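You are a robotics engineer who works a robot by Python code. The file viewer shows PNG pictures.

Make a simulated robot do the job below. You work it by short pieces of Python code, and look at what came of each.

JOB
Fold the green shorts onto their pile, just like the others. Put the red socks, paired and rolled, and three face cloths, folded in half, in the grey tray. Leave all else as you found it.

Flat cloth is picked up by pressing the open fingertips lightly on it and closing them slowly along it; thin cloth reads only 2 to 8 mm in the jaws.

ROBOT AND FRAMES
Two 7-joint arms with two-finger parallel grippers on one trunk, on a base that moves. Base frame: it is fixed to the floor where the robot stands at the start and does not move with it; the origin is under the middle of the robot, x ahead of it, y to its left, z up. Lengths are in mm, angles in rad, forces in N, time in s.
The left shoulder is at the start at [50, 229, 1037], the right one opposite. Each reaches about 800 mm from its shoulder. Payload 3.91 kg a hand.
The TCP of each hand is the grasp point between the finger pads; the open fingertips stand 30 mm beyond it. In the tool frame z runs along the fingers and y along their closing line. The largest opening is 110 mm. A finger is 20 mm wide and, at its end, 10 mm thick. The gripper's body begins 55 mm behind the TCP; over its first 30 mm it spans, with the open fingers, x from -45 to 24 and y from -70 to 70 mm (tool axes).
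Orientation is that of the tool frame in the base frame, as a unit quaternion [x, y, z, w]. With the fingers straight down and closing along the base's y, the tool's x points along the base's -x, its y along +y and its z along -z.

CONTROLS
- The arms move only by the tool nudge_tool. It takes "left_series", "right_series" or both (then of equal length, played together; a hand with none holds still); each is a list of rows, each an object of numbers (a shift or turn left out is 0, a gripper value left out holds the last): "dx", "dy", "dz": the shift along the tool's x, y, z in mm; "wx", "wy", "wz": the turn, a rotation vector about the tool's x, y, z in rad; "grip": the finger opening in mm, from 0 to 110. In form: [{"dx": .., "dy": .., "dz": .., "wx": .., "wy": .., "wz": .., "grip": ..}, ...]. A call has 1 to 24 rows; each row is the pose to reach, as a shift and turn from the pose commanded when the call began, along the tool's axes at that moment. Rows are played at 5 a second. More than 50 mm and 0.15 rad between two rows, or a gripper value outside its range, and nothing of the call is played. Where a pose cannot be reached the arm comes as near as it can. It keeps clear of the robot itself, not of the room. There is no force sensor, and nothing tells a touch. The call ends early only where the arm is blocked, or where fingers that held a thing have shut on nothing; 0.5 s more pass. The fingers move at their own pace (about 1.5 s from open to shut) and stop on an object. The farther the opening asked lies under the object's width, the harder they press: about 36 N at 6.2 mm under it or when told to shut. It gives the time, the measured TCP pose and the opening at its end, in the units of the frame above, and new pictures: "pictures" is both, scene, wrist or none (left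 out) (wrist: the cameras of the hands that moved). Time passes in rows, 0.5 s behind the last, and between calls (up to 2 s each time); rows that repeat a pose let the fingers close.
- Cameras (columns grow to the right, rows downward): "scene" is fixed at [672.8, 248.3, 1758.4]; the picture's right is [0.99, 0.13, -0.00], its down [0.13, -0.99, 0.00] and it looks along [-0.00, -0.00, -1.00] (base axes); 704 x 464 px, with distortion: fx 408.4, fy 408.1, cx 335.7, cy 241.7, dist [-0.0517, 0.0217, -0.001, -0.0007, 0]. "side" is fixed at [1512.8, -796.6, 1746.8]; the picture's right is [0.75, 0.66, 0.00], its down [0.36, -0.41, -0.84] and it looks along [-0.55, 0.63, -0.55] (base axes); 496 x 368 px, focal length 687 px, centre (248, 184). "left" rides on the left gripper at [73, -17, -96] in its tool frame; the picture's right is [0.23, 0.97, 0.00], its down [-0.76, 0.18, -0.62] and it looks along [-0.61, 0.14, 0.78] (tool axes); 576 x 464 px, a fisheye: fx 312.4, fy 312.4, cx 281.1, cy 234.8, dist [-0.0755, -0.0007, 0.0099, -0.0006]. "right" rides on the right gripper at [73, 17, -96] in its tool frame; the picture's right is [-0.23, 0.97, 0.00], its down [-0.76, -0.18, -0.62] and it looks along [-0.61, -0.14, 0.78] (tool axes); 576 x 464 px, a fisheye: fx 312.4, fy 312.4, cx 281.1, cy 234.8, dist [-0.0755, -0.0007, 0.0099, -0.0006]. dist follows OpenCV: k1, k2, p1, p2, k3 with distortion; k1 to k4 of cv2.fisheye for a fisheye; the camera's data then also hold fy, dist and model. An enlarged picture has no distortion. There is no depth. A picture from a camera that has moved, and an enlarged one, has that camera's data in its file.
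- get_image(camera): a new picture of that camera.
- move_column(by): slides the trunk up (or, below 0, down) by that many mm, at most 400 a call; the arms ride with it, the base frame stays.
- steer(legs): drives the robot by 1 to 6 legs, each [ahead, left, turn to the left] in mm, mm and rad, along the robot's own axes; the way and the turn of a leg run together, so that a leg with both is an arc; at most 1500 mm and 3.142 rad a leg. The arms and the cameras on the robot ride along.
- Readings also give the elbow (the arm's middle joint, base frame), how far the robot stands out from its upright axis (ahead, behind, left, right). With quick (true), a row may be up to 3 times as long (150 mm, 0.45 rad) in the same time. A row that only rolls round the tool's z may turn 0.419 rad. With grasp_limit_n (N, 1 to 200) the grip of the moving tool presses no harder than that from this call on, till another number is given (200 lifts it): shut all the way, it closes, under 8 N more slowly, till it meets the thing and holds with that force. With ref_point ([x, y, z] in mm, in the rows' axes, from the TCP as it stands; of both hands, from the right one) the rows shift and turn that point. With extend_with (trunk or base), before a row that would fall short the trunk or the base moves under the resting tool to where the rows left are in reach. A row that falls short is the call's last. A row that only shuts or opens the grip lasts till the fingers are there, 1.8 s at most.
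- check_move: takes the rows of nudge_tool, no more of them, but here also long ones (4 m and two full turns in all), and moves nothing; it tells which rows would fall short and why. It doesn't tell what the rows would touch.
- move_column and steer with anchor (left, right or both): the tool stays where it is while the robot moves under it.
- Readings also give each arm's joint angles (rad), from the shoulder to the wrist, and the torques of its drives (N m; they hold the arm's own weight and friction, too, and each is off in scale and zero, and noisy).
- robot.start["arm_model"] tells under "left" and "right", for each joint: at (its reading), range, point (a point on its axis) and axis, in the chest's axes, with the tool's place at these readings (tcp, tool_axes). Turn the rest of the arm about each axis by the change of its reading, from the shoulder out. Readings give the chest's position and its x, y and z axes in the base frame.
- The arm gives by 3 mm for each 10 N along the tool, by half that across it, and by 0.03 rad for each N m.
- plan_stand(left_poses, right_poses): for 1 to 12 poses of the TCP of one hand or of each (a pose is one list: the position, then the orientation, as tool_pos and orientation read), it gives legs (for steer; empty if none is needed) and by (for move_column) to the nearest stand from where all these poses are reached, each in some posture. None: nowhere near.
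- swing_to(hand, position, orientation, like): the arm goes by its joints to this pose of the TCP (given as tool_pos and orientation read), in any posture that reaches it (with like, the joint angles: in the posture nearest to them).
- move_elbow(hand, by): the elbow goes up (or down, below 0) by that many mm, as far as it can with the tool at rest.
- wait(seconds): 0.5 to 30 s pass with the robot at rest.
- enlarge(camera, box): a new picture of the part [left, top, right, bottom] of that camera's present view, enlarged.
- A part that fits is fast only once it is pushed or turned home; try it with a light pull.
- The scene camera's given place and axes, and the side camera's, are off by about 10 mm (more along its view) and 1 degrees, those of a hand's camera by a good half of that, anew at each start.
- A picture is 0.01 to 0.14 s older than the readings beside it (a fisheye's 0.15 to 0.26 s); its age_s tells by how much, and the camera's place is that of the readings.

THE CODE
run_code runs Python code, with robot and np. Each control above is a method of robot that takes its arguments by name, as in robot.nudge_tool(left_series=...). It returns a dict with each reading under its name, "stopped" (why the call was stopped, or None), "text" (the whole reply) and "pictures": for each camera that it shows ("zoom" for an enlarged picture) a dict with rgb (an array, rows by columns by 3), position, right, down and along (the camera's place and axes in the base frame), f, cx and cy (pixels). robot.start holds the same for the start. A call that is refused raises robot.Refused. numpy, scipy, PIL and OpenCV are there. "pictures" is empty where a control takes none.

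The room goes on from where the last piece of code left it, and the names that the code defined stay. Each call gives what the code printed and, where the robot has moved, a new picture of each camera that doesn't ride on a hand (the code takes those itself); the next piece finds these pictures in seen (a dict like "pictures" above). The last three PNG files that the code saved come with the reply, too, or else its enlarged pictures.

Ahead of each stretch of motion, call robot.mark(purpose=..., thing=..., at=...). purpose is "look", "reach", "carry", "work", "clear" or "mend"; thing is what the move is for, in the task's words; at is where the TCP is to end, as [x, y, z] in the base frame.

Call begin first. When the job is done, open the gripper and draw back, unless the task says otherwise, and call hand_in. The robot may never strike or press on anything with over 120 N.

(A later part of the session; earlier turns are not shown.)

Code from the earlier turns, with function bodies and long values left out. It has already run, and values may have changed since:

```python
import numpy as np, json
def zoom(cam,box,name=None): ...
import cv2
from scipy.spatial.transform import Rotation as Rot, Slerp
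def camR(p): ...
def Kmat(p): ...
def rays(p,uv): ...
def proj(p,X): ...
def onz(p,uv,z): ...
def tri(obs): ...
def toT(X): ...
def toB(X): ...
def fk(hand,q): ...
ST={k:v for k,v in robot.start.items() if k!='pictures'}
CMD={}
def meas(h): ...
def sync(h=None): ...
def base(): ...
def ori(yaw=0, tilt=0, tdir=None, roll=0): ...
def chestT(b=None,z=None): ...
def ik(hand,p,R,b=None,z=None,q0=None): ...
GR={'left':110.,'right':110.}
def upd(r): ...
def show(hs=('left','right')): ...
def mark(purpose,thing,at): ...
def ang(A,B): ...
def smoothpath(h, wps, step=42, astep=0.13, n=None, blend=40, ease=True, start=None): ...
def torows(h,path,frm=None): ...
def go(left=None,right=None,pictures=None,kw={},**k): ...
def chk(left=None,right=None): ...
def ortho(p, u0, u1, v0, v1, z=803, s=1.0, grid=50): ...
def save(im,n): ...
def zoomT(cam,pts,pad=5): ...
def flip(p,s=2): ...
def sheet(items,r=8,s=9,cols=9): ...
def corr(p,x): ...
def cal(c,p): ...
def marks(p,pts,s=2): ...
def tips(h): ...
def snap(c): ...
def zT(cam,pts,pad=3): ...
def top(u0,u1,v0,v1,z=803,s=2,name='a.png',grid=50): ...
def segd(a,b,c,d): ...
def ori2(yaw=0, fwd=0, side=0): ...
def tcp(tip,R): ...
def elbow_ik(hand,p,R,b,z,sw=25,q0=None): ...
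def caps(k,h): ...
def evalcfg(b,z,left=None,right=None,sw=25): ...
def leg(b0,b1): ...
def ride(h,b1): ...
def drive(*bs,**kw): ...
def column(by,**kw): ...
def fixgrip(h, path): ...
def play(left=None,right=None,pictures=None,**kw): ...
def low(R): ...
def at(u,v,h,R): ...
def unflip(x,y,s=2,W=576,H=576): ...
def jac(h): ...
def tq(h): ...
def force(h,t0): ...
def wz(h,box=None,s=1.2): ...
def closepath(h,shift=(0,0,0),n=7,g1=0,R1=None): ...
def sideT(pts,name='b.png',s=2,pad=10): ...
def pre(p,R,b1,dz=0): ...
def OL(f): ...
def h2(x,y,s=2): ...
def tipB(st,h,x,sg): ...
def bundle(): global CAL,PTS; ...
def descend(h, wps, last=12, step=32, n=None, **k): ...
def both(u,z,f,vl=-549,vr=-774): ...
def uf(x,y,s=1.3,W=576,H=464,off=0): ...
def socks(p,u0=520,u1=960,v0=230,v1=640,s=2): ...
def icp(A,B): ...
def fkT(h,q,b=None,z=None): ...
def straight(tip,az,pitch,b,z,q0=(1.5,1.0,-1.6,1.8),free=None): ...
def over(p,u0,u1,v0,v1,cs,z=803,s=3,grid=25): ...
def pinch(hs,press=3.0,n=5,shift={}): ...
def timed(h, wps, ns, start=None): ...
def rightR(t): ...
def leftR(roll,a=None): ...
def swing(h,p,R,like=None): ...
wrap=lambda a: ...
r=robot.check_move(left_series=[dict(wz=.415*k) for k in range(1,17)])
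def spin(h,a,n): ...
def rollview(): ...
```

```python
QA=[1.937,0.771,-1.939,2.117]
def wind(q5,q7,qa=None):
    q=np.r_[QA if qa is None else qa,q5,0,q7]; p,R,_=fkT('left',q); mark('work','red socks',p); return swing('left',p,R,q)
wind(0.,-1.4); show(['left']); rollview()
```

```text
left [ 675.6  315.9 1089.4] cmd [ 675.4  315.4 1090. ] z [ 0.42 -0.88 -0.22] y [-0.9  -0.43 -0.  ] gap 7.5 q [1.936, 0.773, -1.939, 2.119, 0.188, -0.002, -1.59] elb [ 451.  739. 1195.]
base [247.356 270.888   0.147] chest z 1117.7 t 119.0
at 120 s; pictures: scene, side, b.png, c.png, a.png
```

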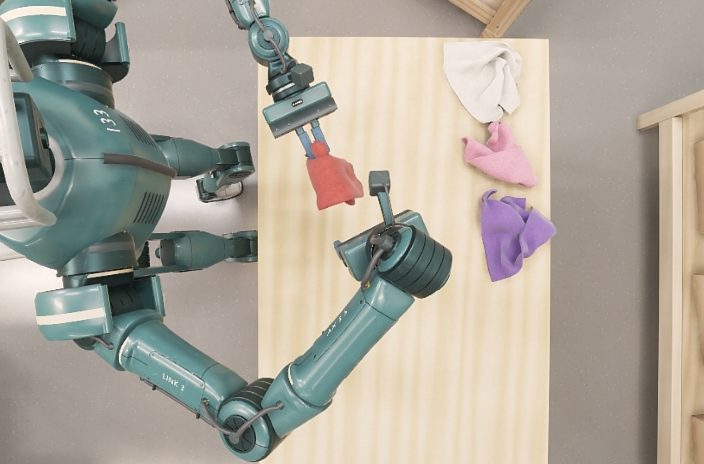

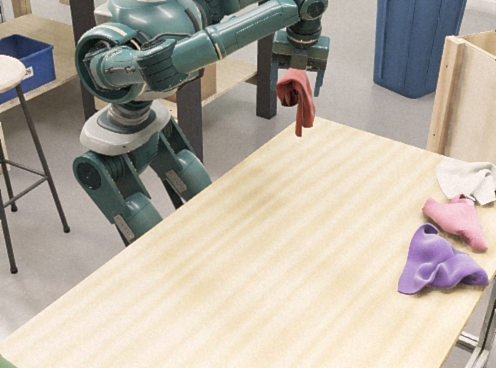

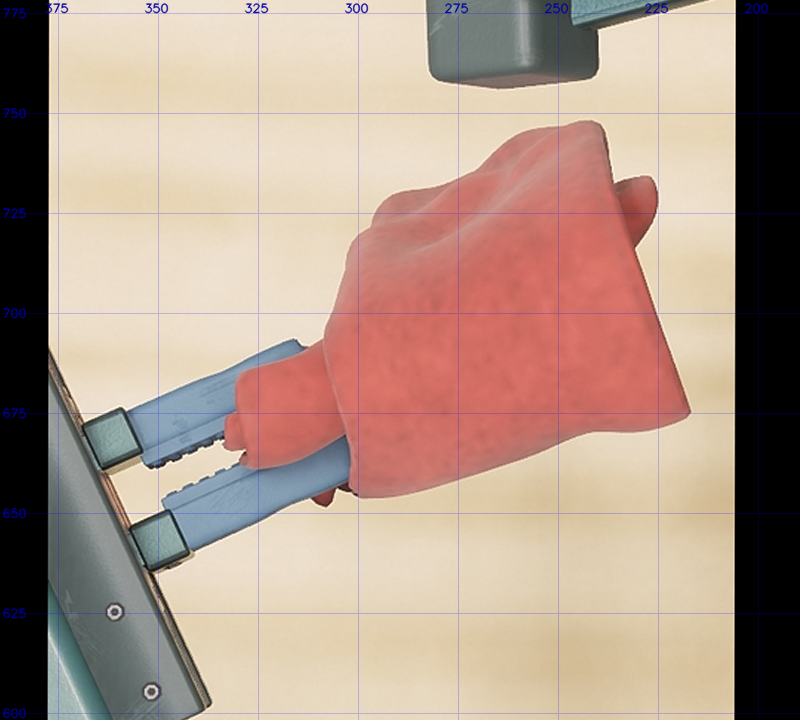

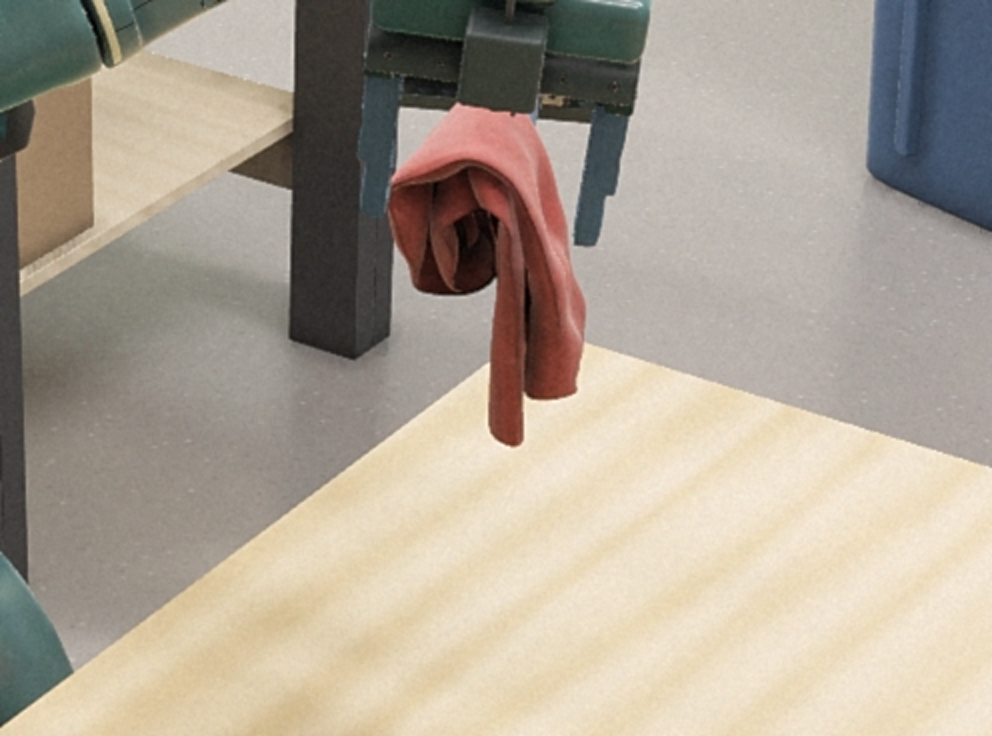

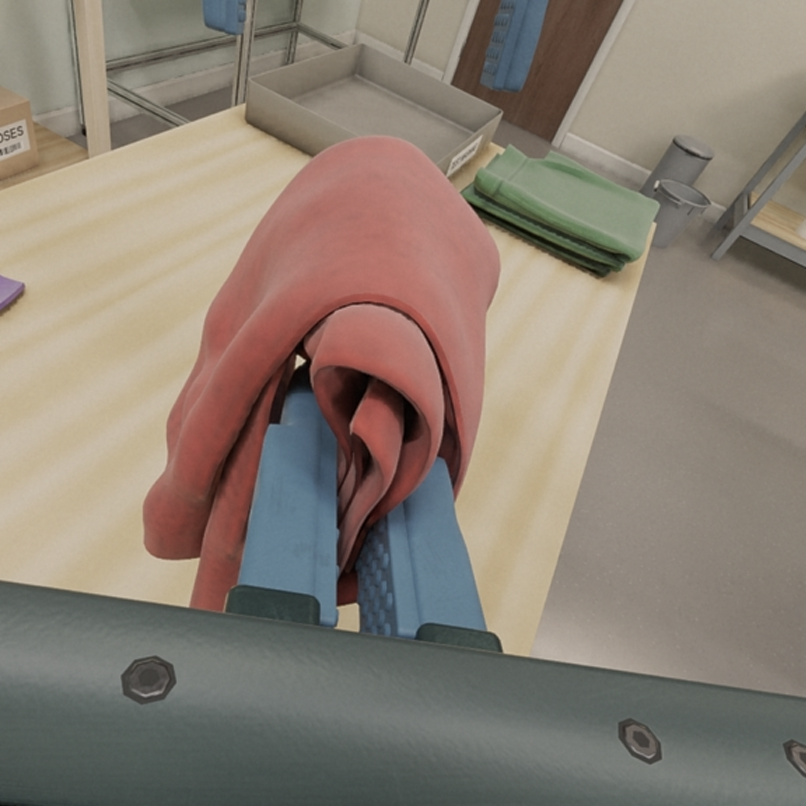

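```python
q2,t2,R2_,E2,roll2=straight(np.array((690,290,1085.)),-64,-3,tuple(base()),ST['chest position'][2],q0=QA); print(q2,t2,R2_[:,2],E2,roll2)
QB=list(q2); tot=-1.4-3.1-np.radians(-51-roll2)*(-1); print(tot)
wind(-2.55,tot+2.55,QB); show(['left']); rollview()
```

```text
[ 1.302  0.828 -1.418  2.114] [ 690.254  290.207 1085.052] [ 0.435 -0.899  0.053] [ 446.331  749.172 1061.048] -69.72512895116294
-4.173184846941695
Traceback (most recent call last):
  File "code63", line 4, in <module>
    wind(-2.55,tot+2.55,QB); show(['left']); rollview()
    ~~~~^^^^^^^^^^^^^^^^^^^
  File "code62", line 4, in wind
    q=np.r_[QA if qa is None else qa,q5,0,q7]; p,R,_=fkT('left',q); mark('work','red socks',p); return swing('left',p,R,q)
                                                                                                       ~~~~~^^^^^^^^^^^^^^
  File "code55", line 5, in swing
    t0=ST['t']; r=upd(robot.swing_to(**a)); CMD[h]=(np.array(p,float),R)
                      ~~~~~~~~~~~~~~^^^^^
Refused: it found no way there; nothing moved
at 120 s; pictures: scene, side
```

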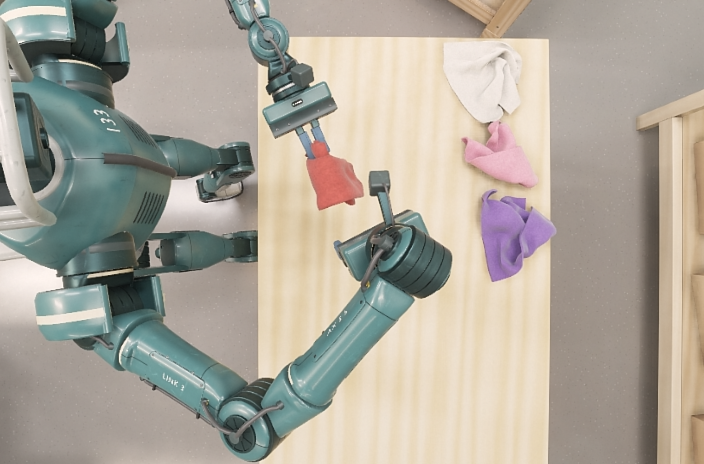

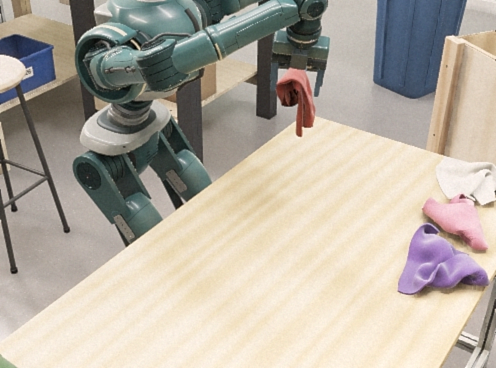

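```python
r=robot.check_move(left_series=[dict(wz=.3*k) for k in range(1,16)]); print(r['text'])
p0,R0_=CMD['left']; t0=p0+30*R0_[:,2]
Rlev=Rot.from_rotvec(np.cross(R0_[:,2],R2_[:,2])).as_matrix()@R0_
rows=torows('left',timed('left',[(tcp(t2,Rlev),Rlev)],[3]))
r=robot.check_move(left_series=rows); print(r['text'])
```

```text
every row is in reach
every row is in reach
at 123 s; pictures: scene, side
```

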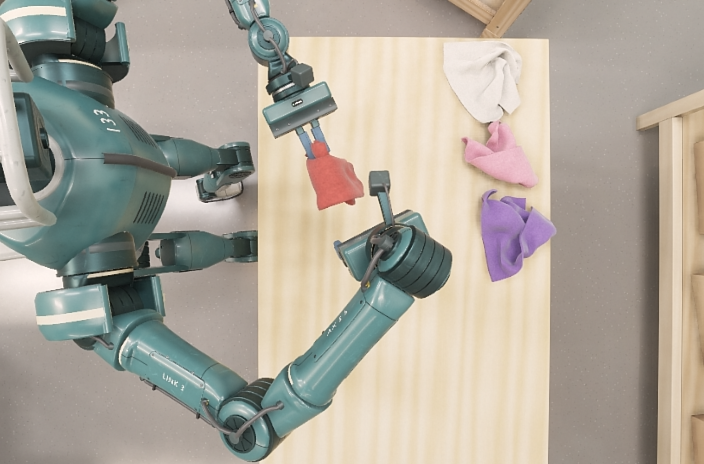

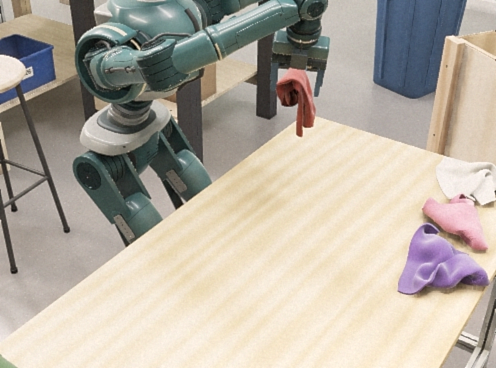

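```python
mark('work','red socks',tcp(t2,Rlev))
play(left=timed('left',[(tcp(t2,Rlev),Rlev)],[3])); show(['left'])
r=robot.check_move(left_series=[dict(wz=.3*k) for k in range(1,11)]); print(r['text'])
if 'every row' in r['text']:
    spin('left',3.0,11); show(['left'])
rollview()
```

```text
left [ 677.9  317.7 1083.1] cmd [ 677.2  317.2 1083.6] z [ 0.43 -0.9   0.05] y [-0.9  -0.43  0.  ] gap 7.5 q [1.314, 0.824, -1.429, 2.11, -0.002, 0.005, -1.74] elb [ 446.  750. 1063.]
base [247.356 270.888   0.147] chest z 1117.7 t 123.7
every row is in reach
left [ 677.1  317.3 1083.3] cmd [ 677.2  317.2 1083.6] z [ 0.43 -0.9   0.05] y [ 0.89  0.42 -0.14] gap 7.5 q [1.339, 0.826, -1.459, 2.112, -1.712, -0.017, -3.026] elb [ 447.  749. 1069.]
base [247.356 270.888   0.147] chest z 1118.4 t 126.6
at 127 s; pictures: scene, side, b.png, c.png, a.png
```

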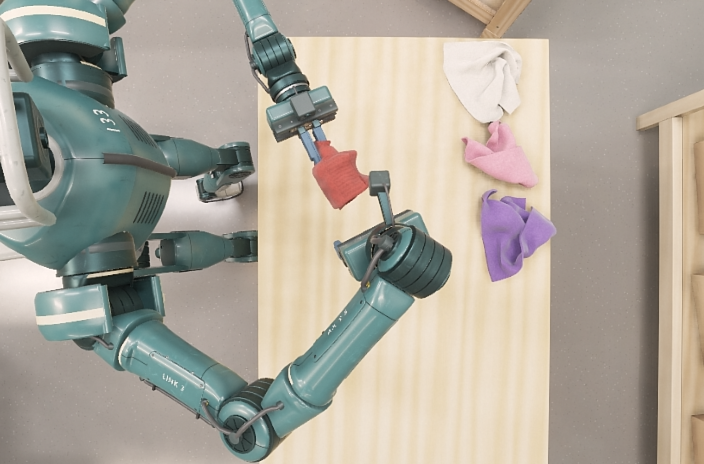

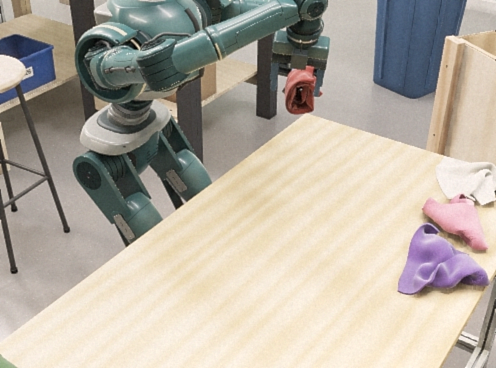

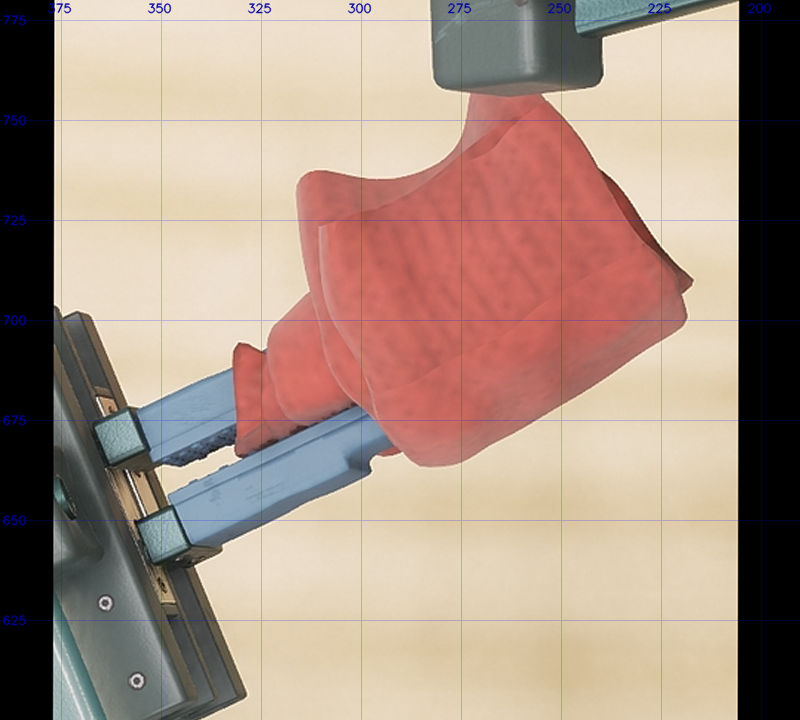

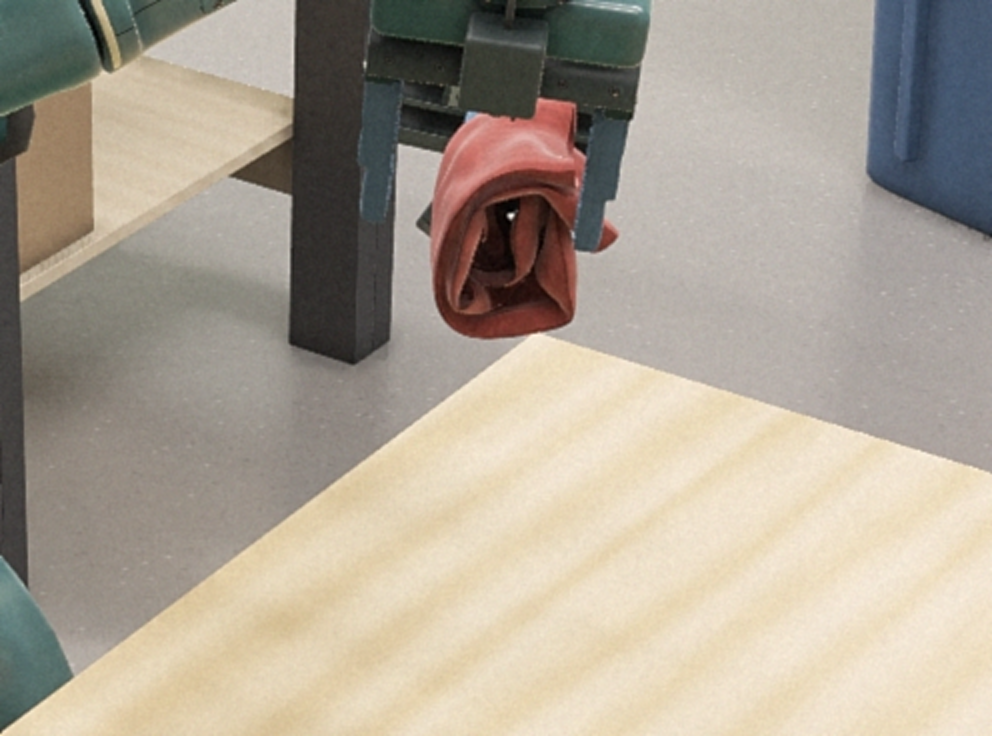

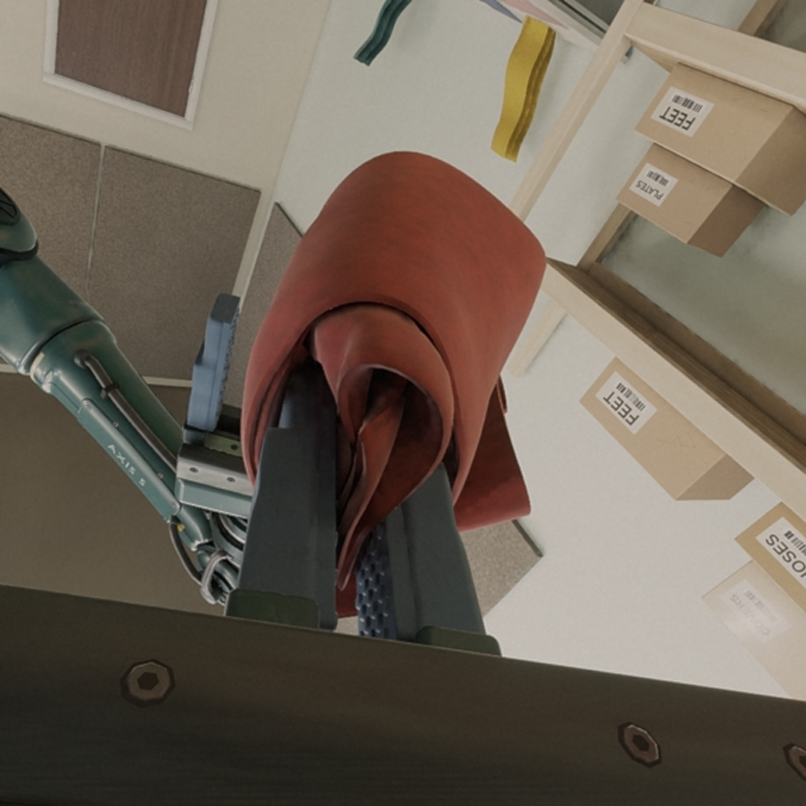

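```python
mark('work','red socks',CMD['left'][0]); spin('left',-1.6,7); show(['left']); rollview()
```

```text
left [ 677.2  317.7 1083.5] cmd [ 677.2  317.2 1083.6] z [ 0.44 -0.9   0.05] y [-0.13 -0.11 -0.98] gap 7.5 q [1.049, 0.768, -1.124, 2.114, -1.632, 0.199, -1.621] elb [ 437.  736. 1008.]
base [247.356 270.888   0.147] chest z 1118.1 t 128.9
at 129 s; pictures: scene, side, b.png, c.png, a.png
```

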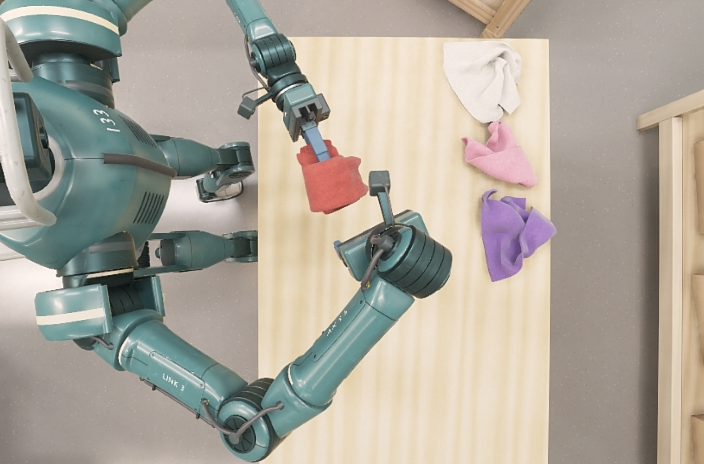

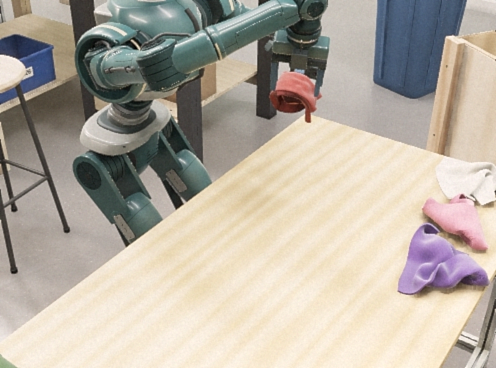

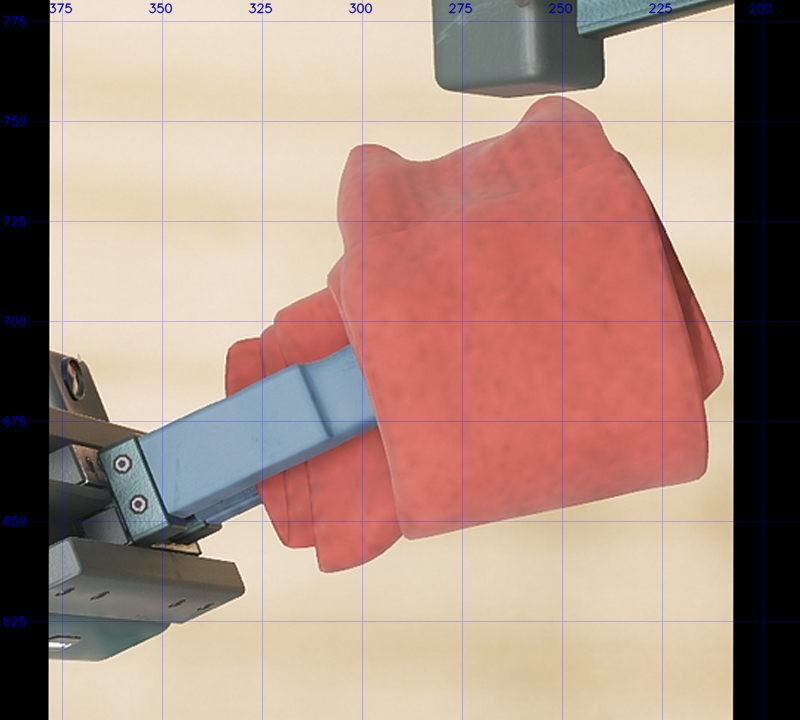

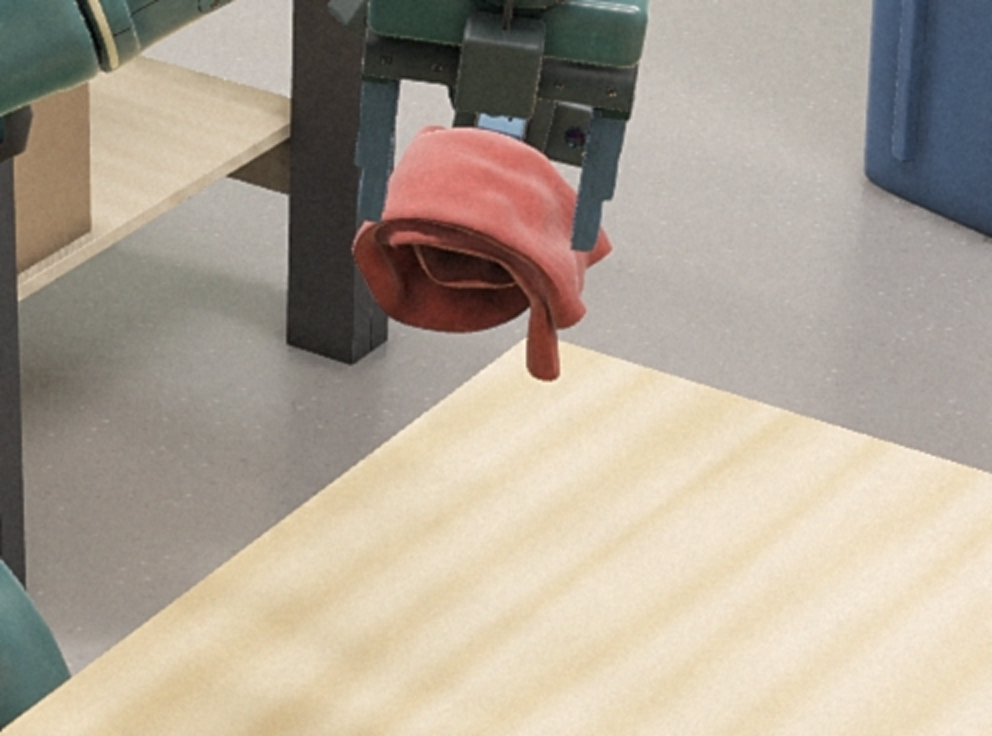

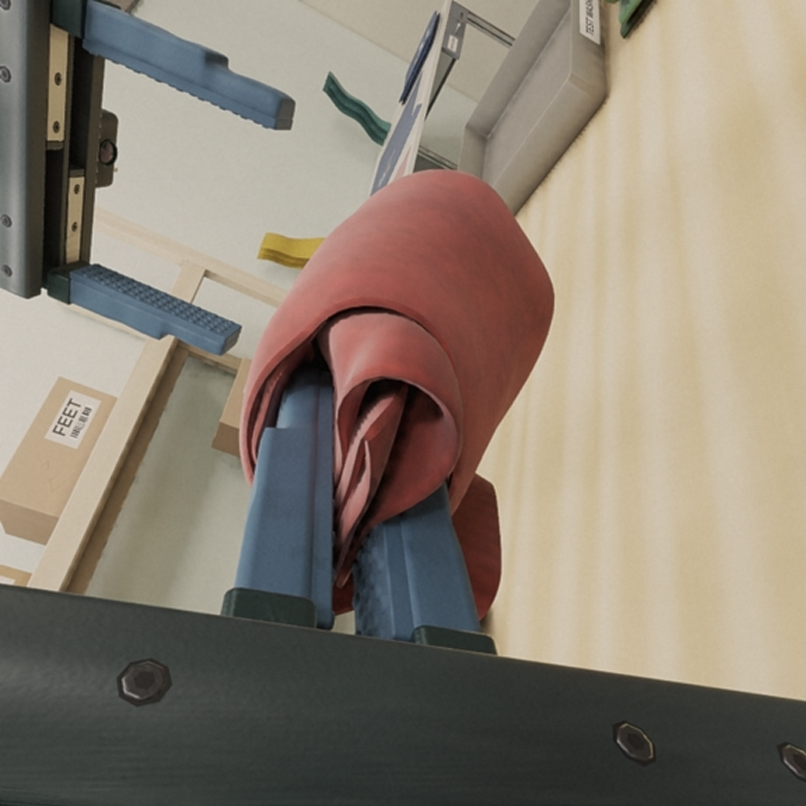

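```python
RG=ori(-68); tG=np.array([707,272,1052.])
W=[(tcp(tG+[4,-12,72],RG),RG,110),(tcp(tG,RG),RG,110)]
mark('reach','red socks',W[-1][0]); play(right=timed('right',W,[5,4])); show(['right'])
save(np.hstack([flip(snap('right'),1.3),cv2.resize(snap('left')['rgb'],None,fx=1.3,fy=1.3)]),'a.png')
t=meas('left')[0]; sideT([t+[-50,-50,-90],t+[100,0,-90],t+[0,0,90]],'c.png');
```

```text
right [ 707.1  272.  1081.6] cmd [ 707.  272. 1082.] z [ 0. -0. -1.] y [0.93 0.38 0.  ] gap 110.0 q [1.976, 0.41, -1.628, 1.566, -1.201, 1.677, -0.639] elb [ 615.  -11. 1233.]
base [247.356 270.888   0.147] chest z 1118.4 t 131.5
at 132 s; pictures: scene, side, a.png, c.png
```

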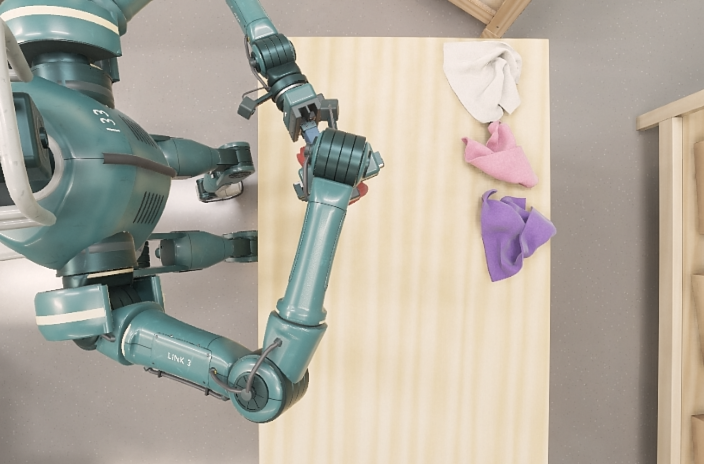

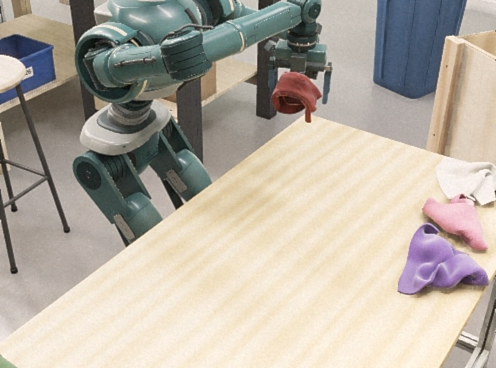

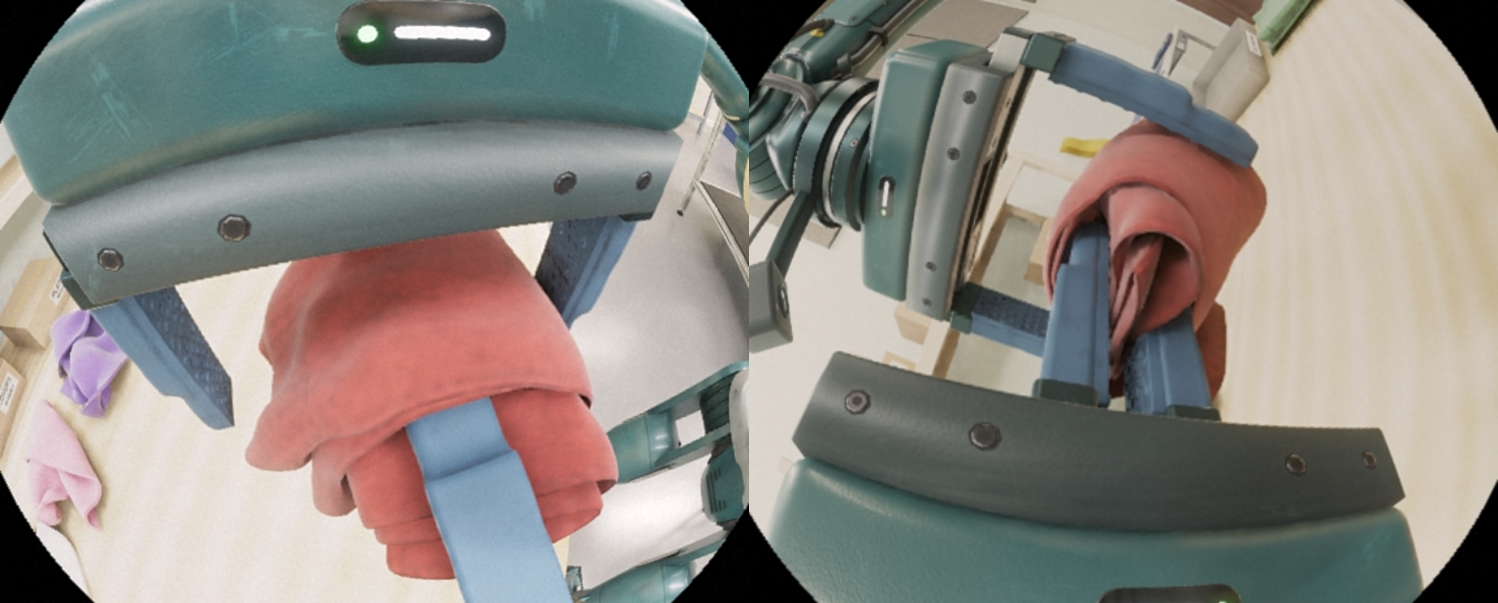

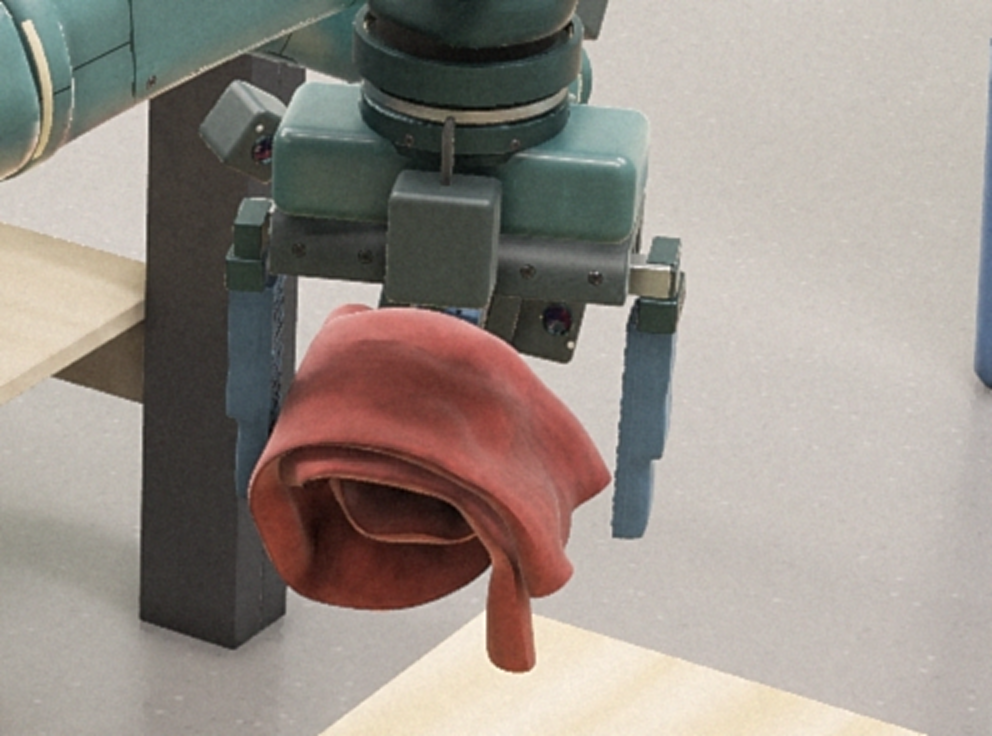

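```python
pG=CMD['right'][0]-7*RG[:,1]+[0,0,-5]
mark('reach','red socks',pG)
play(right=timed('right',[(pG,RG,70),(pG,RG,34),(pG,RG,34)],[3,4,1])); show(['right'])
save(np.hstack([flip(snap('right'),1.3),cv2.resize(snap('left')['rgb'],None,fx=1.3,fy=1.3)]),'a.png')
t=meas('left')[0]; sideT([t+[-50,-50,-90],t+[100,0,-90],t+[0,0,90]],'c.png');
```

```text
right [ 700.6  269.7 1076.6] cmd [ 700.5  269.4 1077. ] z [ 0. -0. -1.] y [0.93 0.38 0.  ] gap 33.5 q [1.972, 0.426, -1.628, 1.607, -1.204, 1.667, -0.614] elb [ 615.  -16. 1231.]
base [247.356 270.888   0.147] chest z 1118.4 t 135.0
at 136 s; pictures: scene, side, a.png, c.png
```

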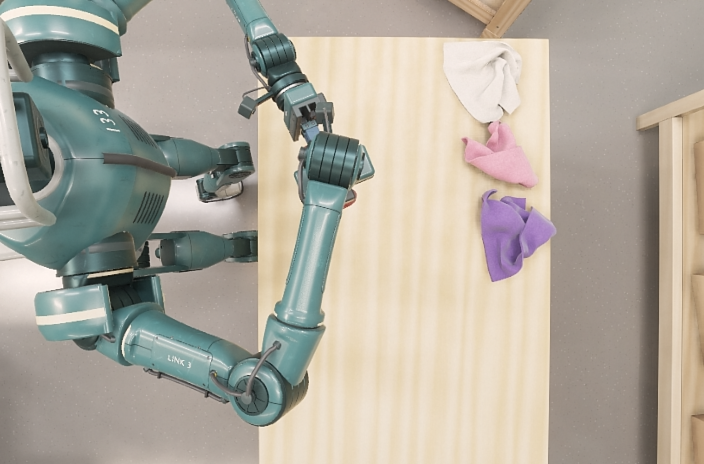

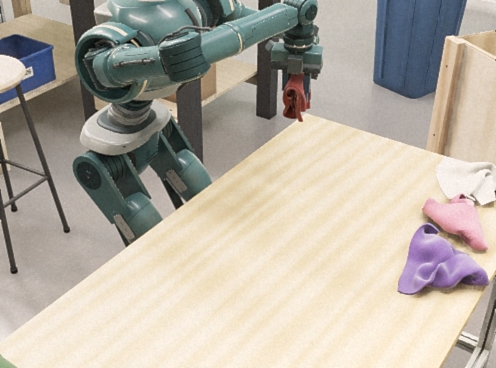

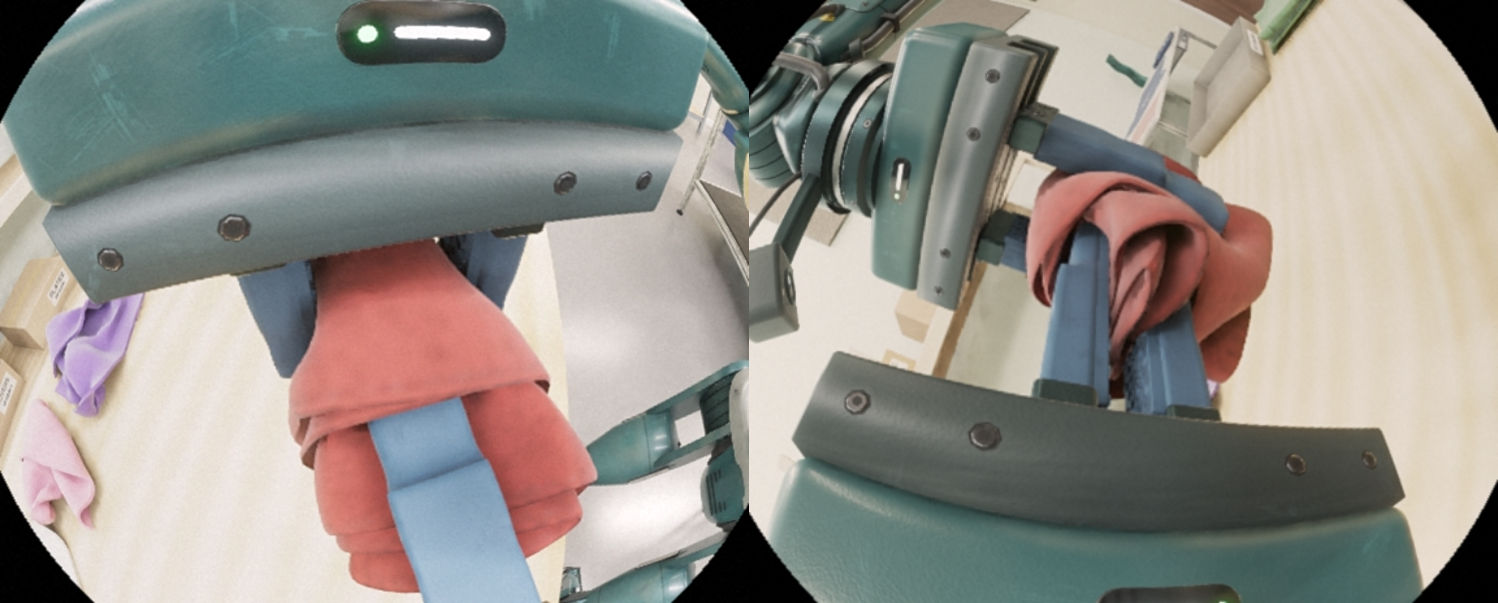

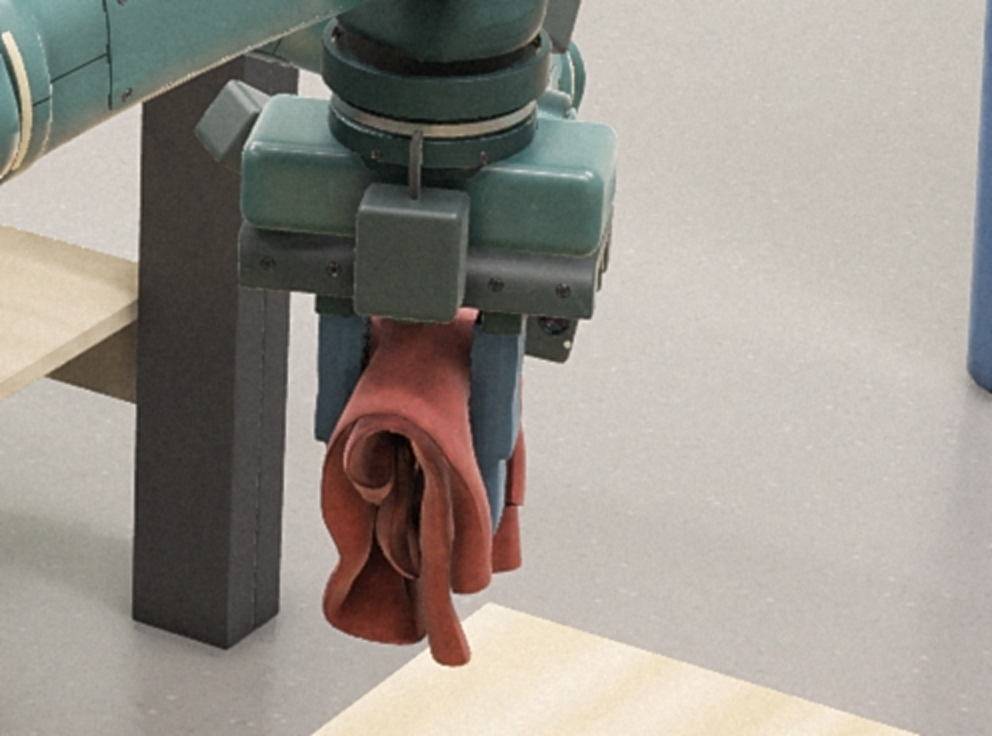

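```python
pL,RLx=CMD['left']; a=RLx[:,2]
mark('clear','red socks',pL-80*a)
pl=[(pL,RLx,15.),(pL,RLx,None)]+[(pL-d*a,RLx,None) for d in(6,16,30,48,66,80)]
pr=[(pG,RG,29.),(pG,RG,25.)]
play(left=pl,right=pr); show()
save(np.hstack([flip(snap('right'),1.3),cv2.resize(snap('left')['rgb'],None,fx=1.3,fy=1.3)]),'a.png')
t=pL; sideT([t+[-50,-50,-90],t+[100,0,-90],t+[0,0,90]],'c.png');
```

```text
STOPPED: stopped in row 1 (right hand): the held thing left the tool; the commanded pose is now the measured one
t: 137.3
left_tool_pos: [634.6, 397.4, 1083.3]
left_orientation: [0.248, -0.644, 0.709, -0.144]
left_finger_gap: 13.0
left_joint angles: [1.047, 0.773, -1.122, 2.112, -1.578, 0.199, -1.676]
left_joint torques: [9.85, 1.42, 5.13, 3.23, 0.23, -1.36, -0.04]
left_elbow: [346.0, 783.9, 1009.0]
right_tool_pos: [665.1, 349.4, 1076.5]
right_orientation: [0.508, 0.861, -0.001, 0.003]
right_finger_gap: 29.5
right_joint angles: [1.972, 0.428, -1.63, 1.606, -1.206, 1.669, -0.62]
right_joint torques: [14.12, 1.07, 6.84, -2.55, 0.2, -0.07, 0.09]
right_elbow: [612.0, 56.0, 1231.1]
left joints allow a turn about the tool's z of: [2.618, -4.712]
right joints allow a turn about the tool's z of: [4.014, -2.443]
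trunk travel left (down, up): [-338.0, 165.0]
robot x, y, heading: [213.5, 298.3, 0.266]
stands out: [510.0, 300.0, 500.0, 400.0]
chest position: [214.4, 298.1, 1118.4]
chest axes: [[0.9632, 0.2688,
left [ 677.2  319.4 1083.3] cmd [ 677.2  319.4 1083.3] z [ 0.43 -0.9   0.05] y [-0.13 -0.11 -0.98] gap 13.0 q [1.047, 0.773, -1.122, 2.112, -1.578, 0.199, -1.676] elb [ 436.  737. 1009.]
right [ 701.8  268.1 1076.5] cmd [ 701.8  268.1 1076.5] z [ 0.   -0.01 -1.  ] y [0.93 0.38 0.  ] gap 29.5 q [1.972, 0.428, -1.63, 1.606, -1.206, 1.669, -0.62] elb [ 614.  -17. 1231.]
base [247.356 270.888   0.147] chest z 1118.4 t 137.3
at 137 s; pictures: scene, side, a.png, c.png
```

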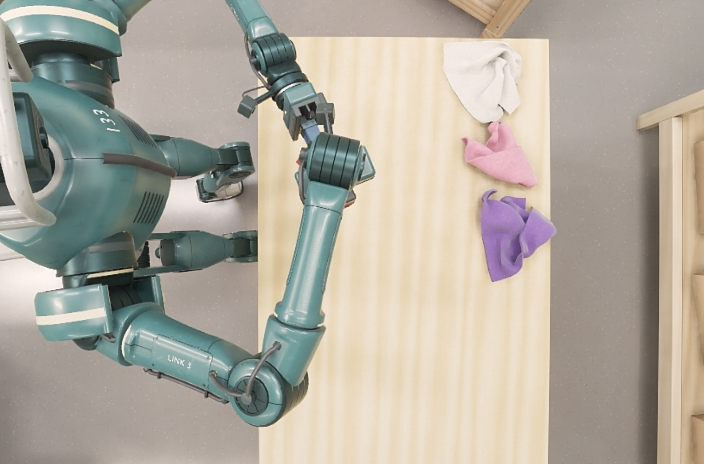

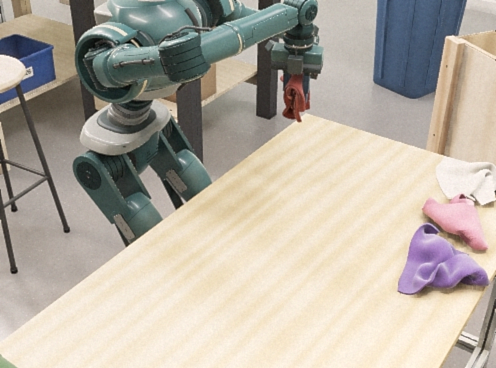

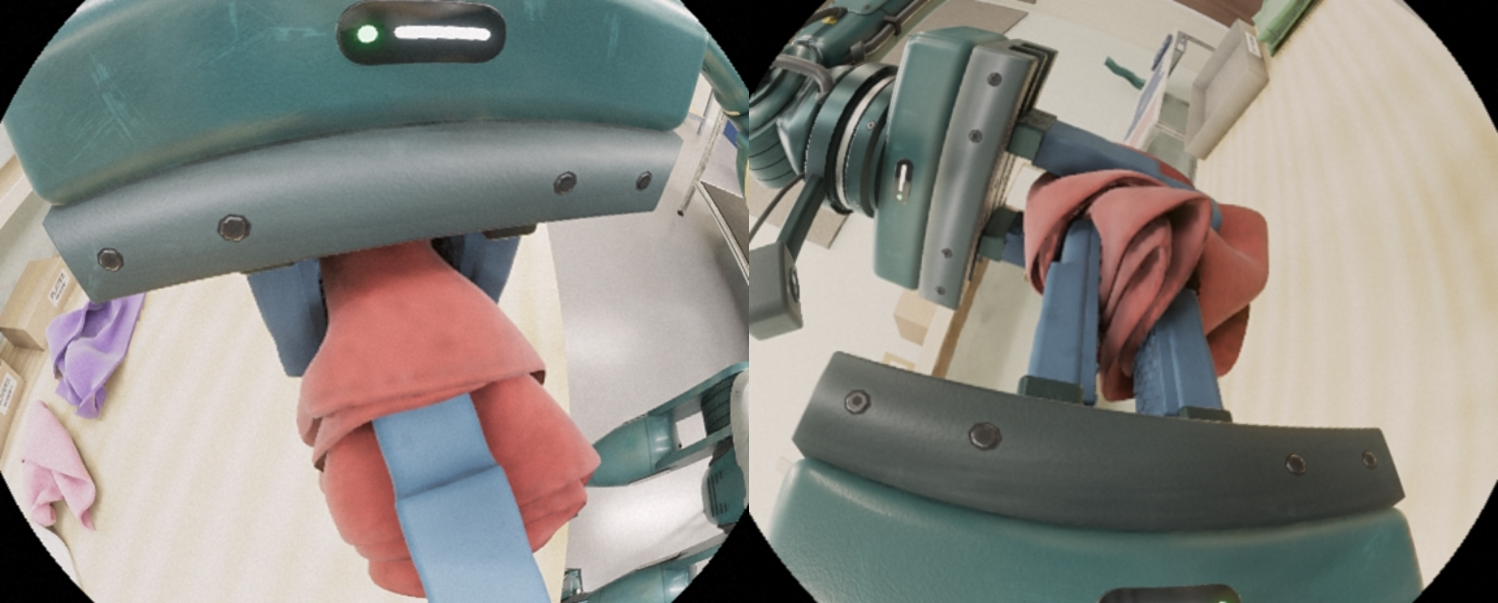

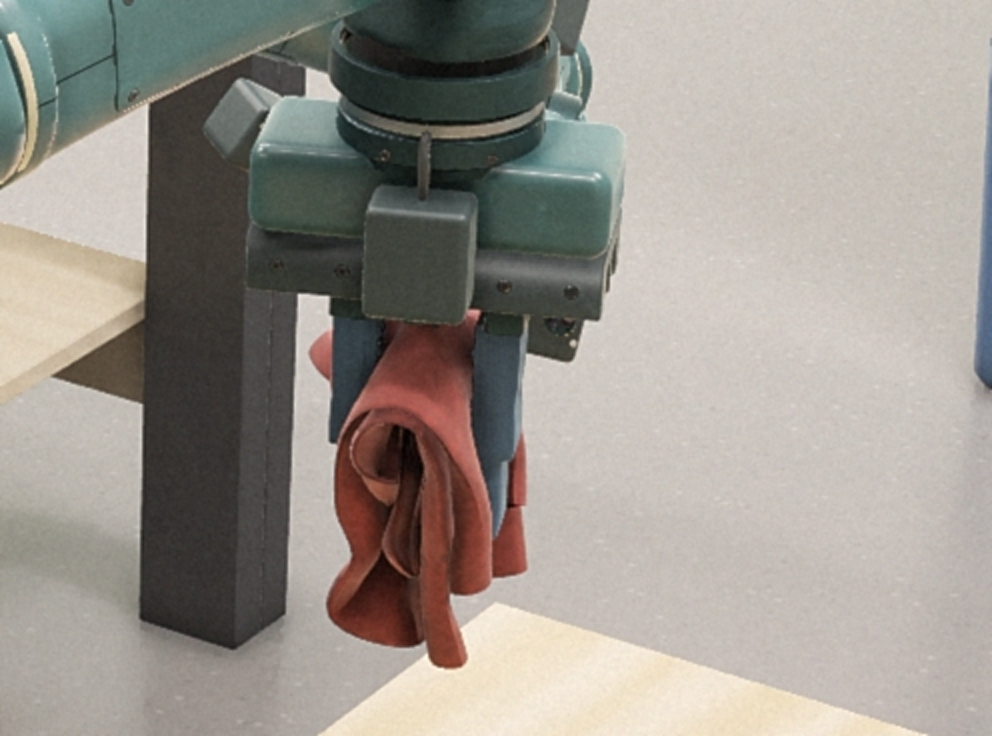

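```python
GR['left']=13.; GR['right']=29.5
pG,RG=CMD['right']; pL,RLx=CMD['left']; a=RLx[:,2]
mark('clear','red socks',pL-80*a)
r=play(right=[(pG,RG,23.)]); GR['right']=ST['right_finger_gap']; print(ST['right_finger_gap'])
play(left=[(pL-d*a,RLx,None) for d in(5,14,28,46,66,80)]); show()
save(np.hstack([flip(snap('right'),1.3),cv2.resize(snap('left')['rgb'],None,fx=1.3,fy=1.3)]),'a.png')
t=pL; sideT([t+[-50,-50,-90],t+[100,0,-90],t+[0,0,90]],'c.png');
```

```text
23.8
STOPPED: stopped in row 5 (right hand): the held thing left the tool; the commanded pose is now the measured one
t: 139.5
left_tool_pos: [604.1, 443.7, 1080.7]
left_orientation: [0.25, -0.644, 0.708, -0.145]
left_finger_gap: 15.2
left_joint angles: [0.843, 0.916, -0.901, 2.201, -1.232, 0.295, -2.028]
left_joint torques: [8.84, 2.09, 4.69, 2.39, 0.2, -1.15, 0.02]
left_elbow: [290.0, 801.9, 994.0]
right_tool_pos: [664.9, 349.9, 1076.5]
right_orientation: [0.507, 0.862, -0.001, 0.003]
right_finger_gap: 23.8
right_joint angles: [1.972, 0.428, -1.63, 1.604, -1.206, 1.669, -0.621]
right_joint torques: [13.9, 2.15, 6.49, -2.36, 0.12, 0.08, 0.13]
right_elbow: [612.0, 56.9, 1231.0]
left joints allow a turn about the tool's z of: [1.047, -6.283]
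trunk travel left (down, up): [-338.0, 165.0]
robot x, y, heading: [213.4, 298.3, 0.266]
stands out: [510.0, 300.0, 540.0, 400.0]
chest position: [214.2, 298.3, 1118.4]
chest axes: [[0.9632, 0.2688, 0.0001], [-0.2688, 0.9632, -0.0002], [-0.0002, 0.0002, 1.0]]
stopped
left [ 652.4  369.  1080.7] cmd [ 652.4  369.  1080.7] z [ 0.44 -0.9   0.05] y [-0.13 -0.11 -0.98] gap 15.2 q [0.843, 0.916, -0.901, 2.201, -1.232, 0.295, -2.028] elb [383. 762. 994.]
right [ 701.7  268.6 1076.5] cmd [ 701.7  268.6 1076.5] z [ 0.   -0.01 -1.  ] y [0.93 0.38 0.  ] gap 23.8 q [1.972, 0.428, -1.63, 1.604, -1.206, 1.669, -0.621] elb [ 614.  -16. 1231.]
base [247.257 270.899   0.147] chest z 1118.4 t 139.5
at 140 s; pictures: scene, side, a.png, c.png
```

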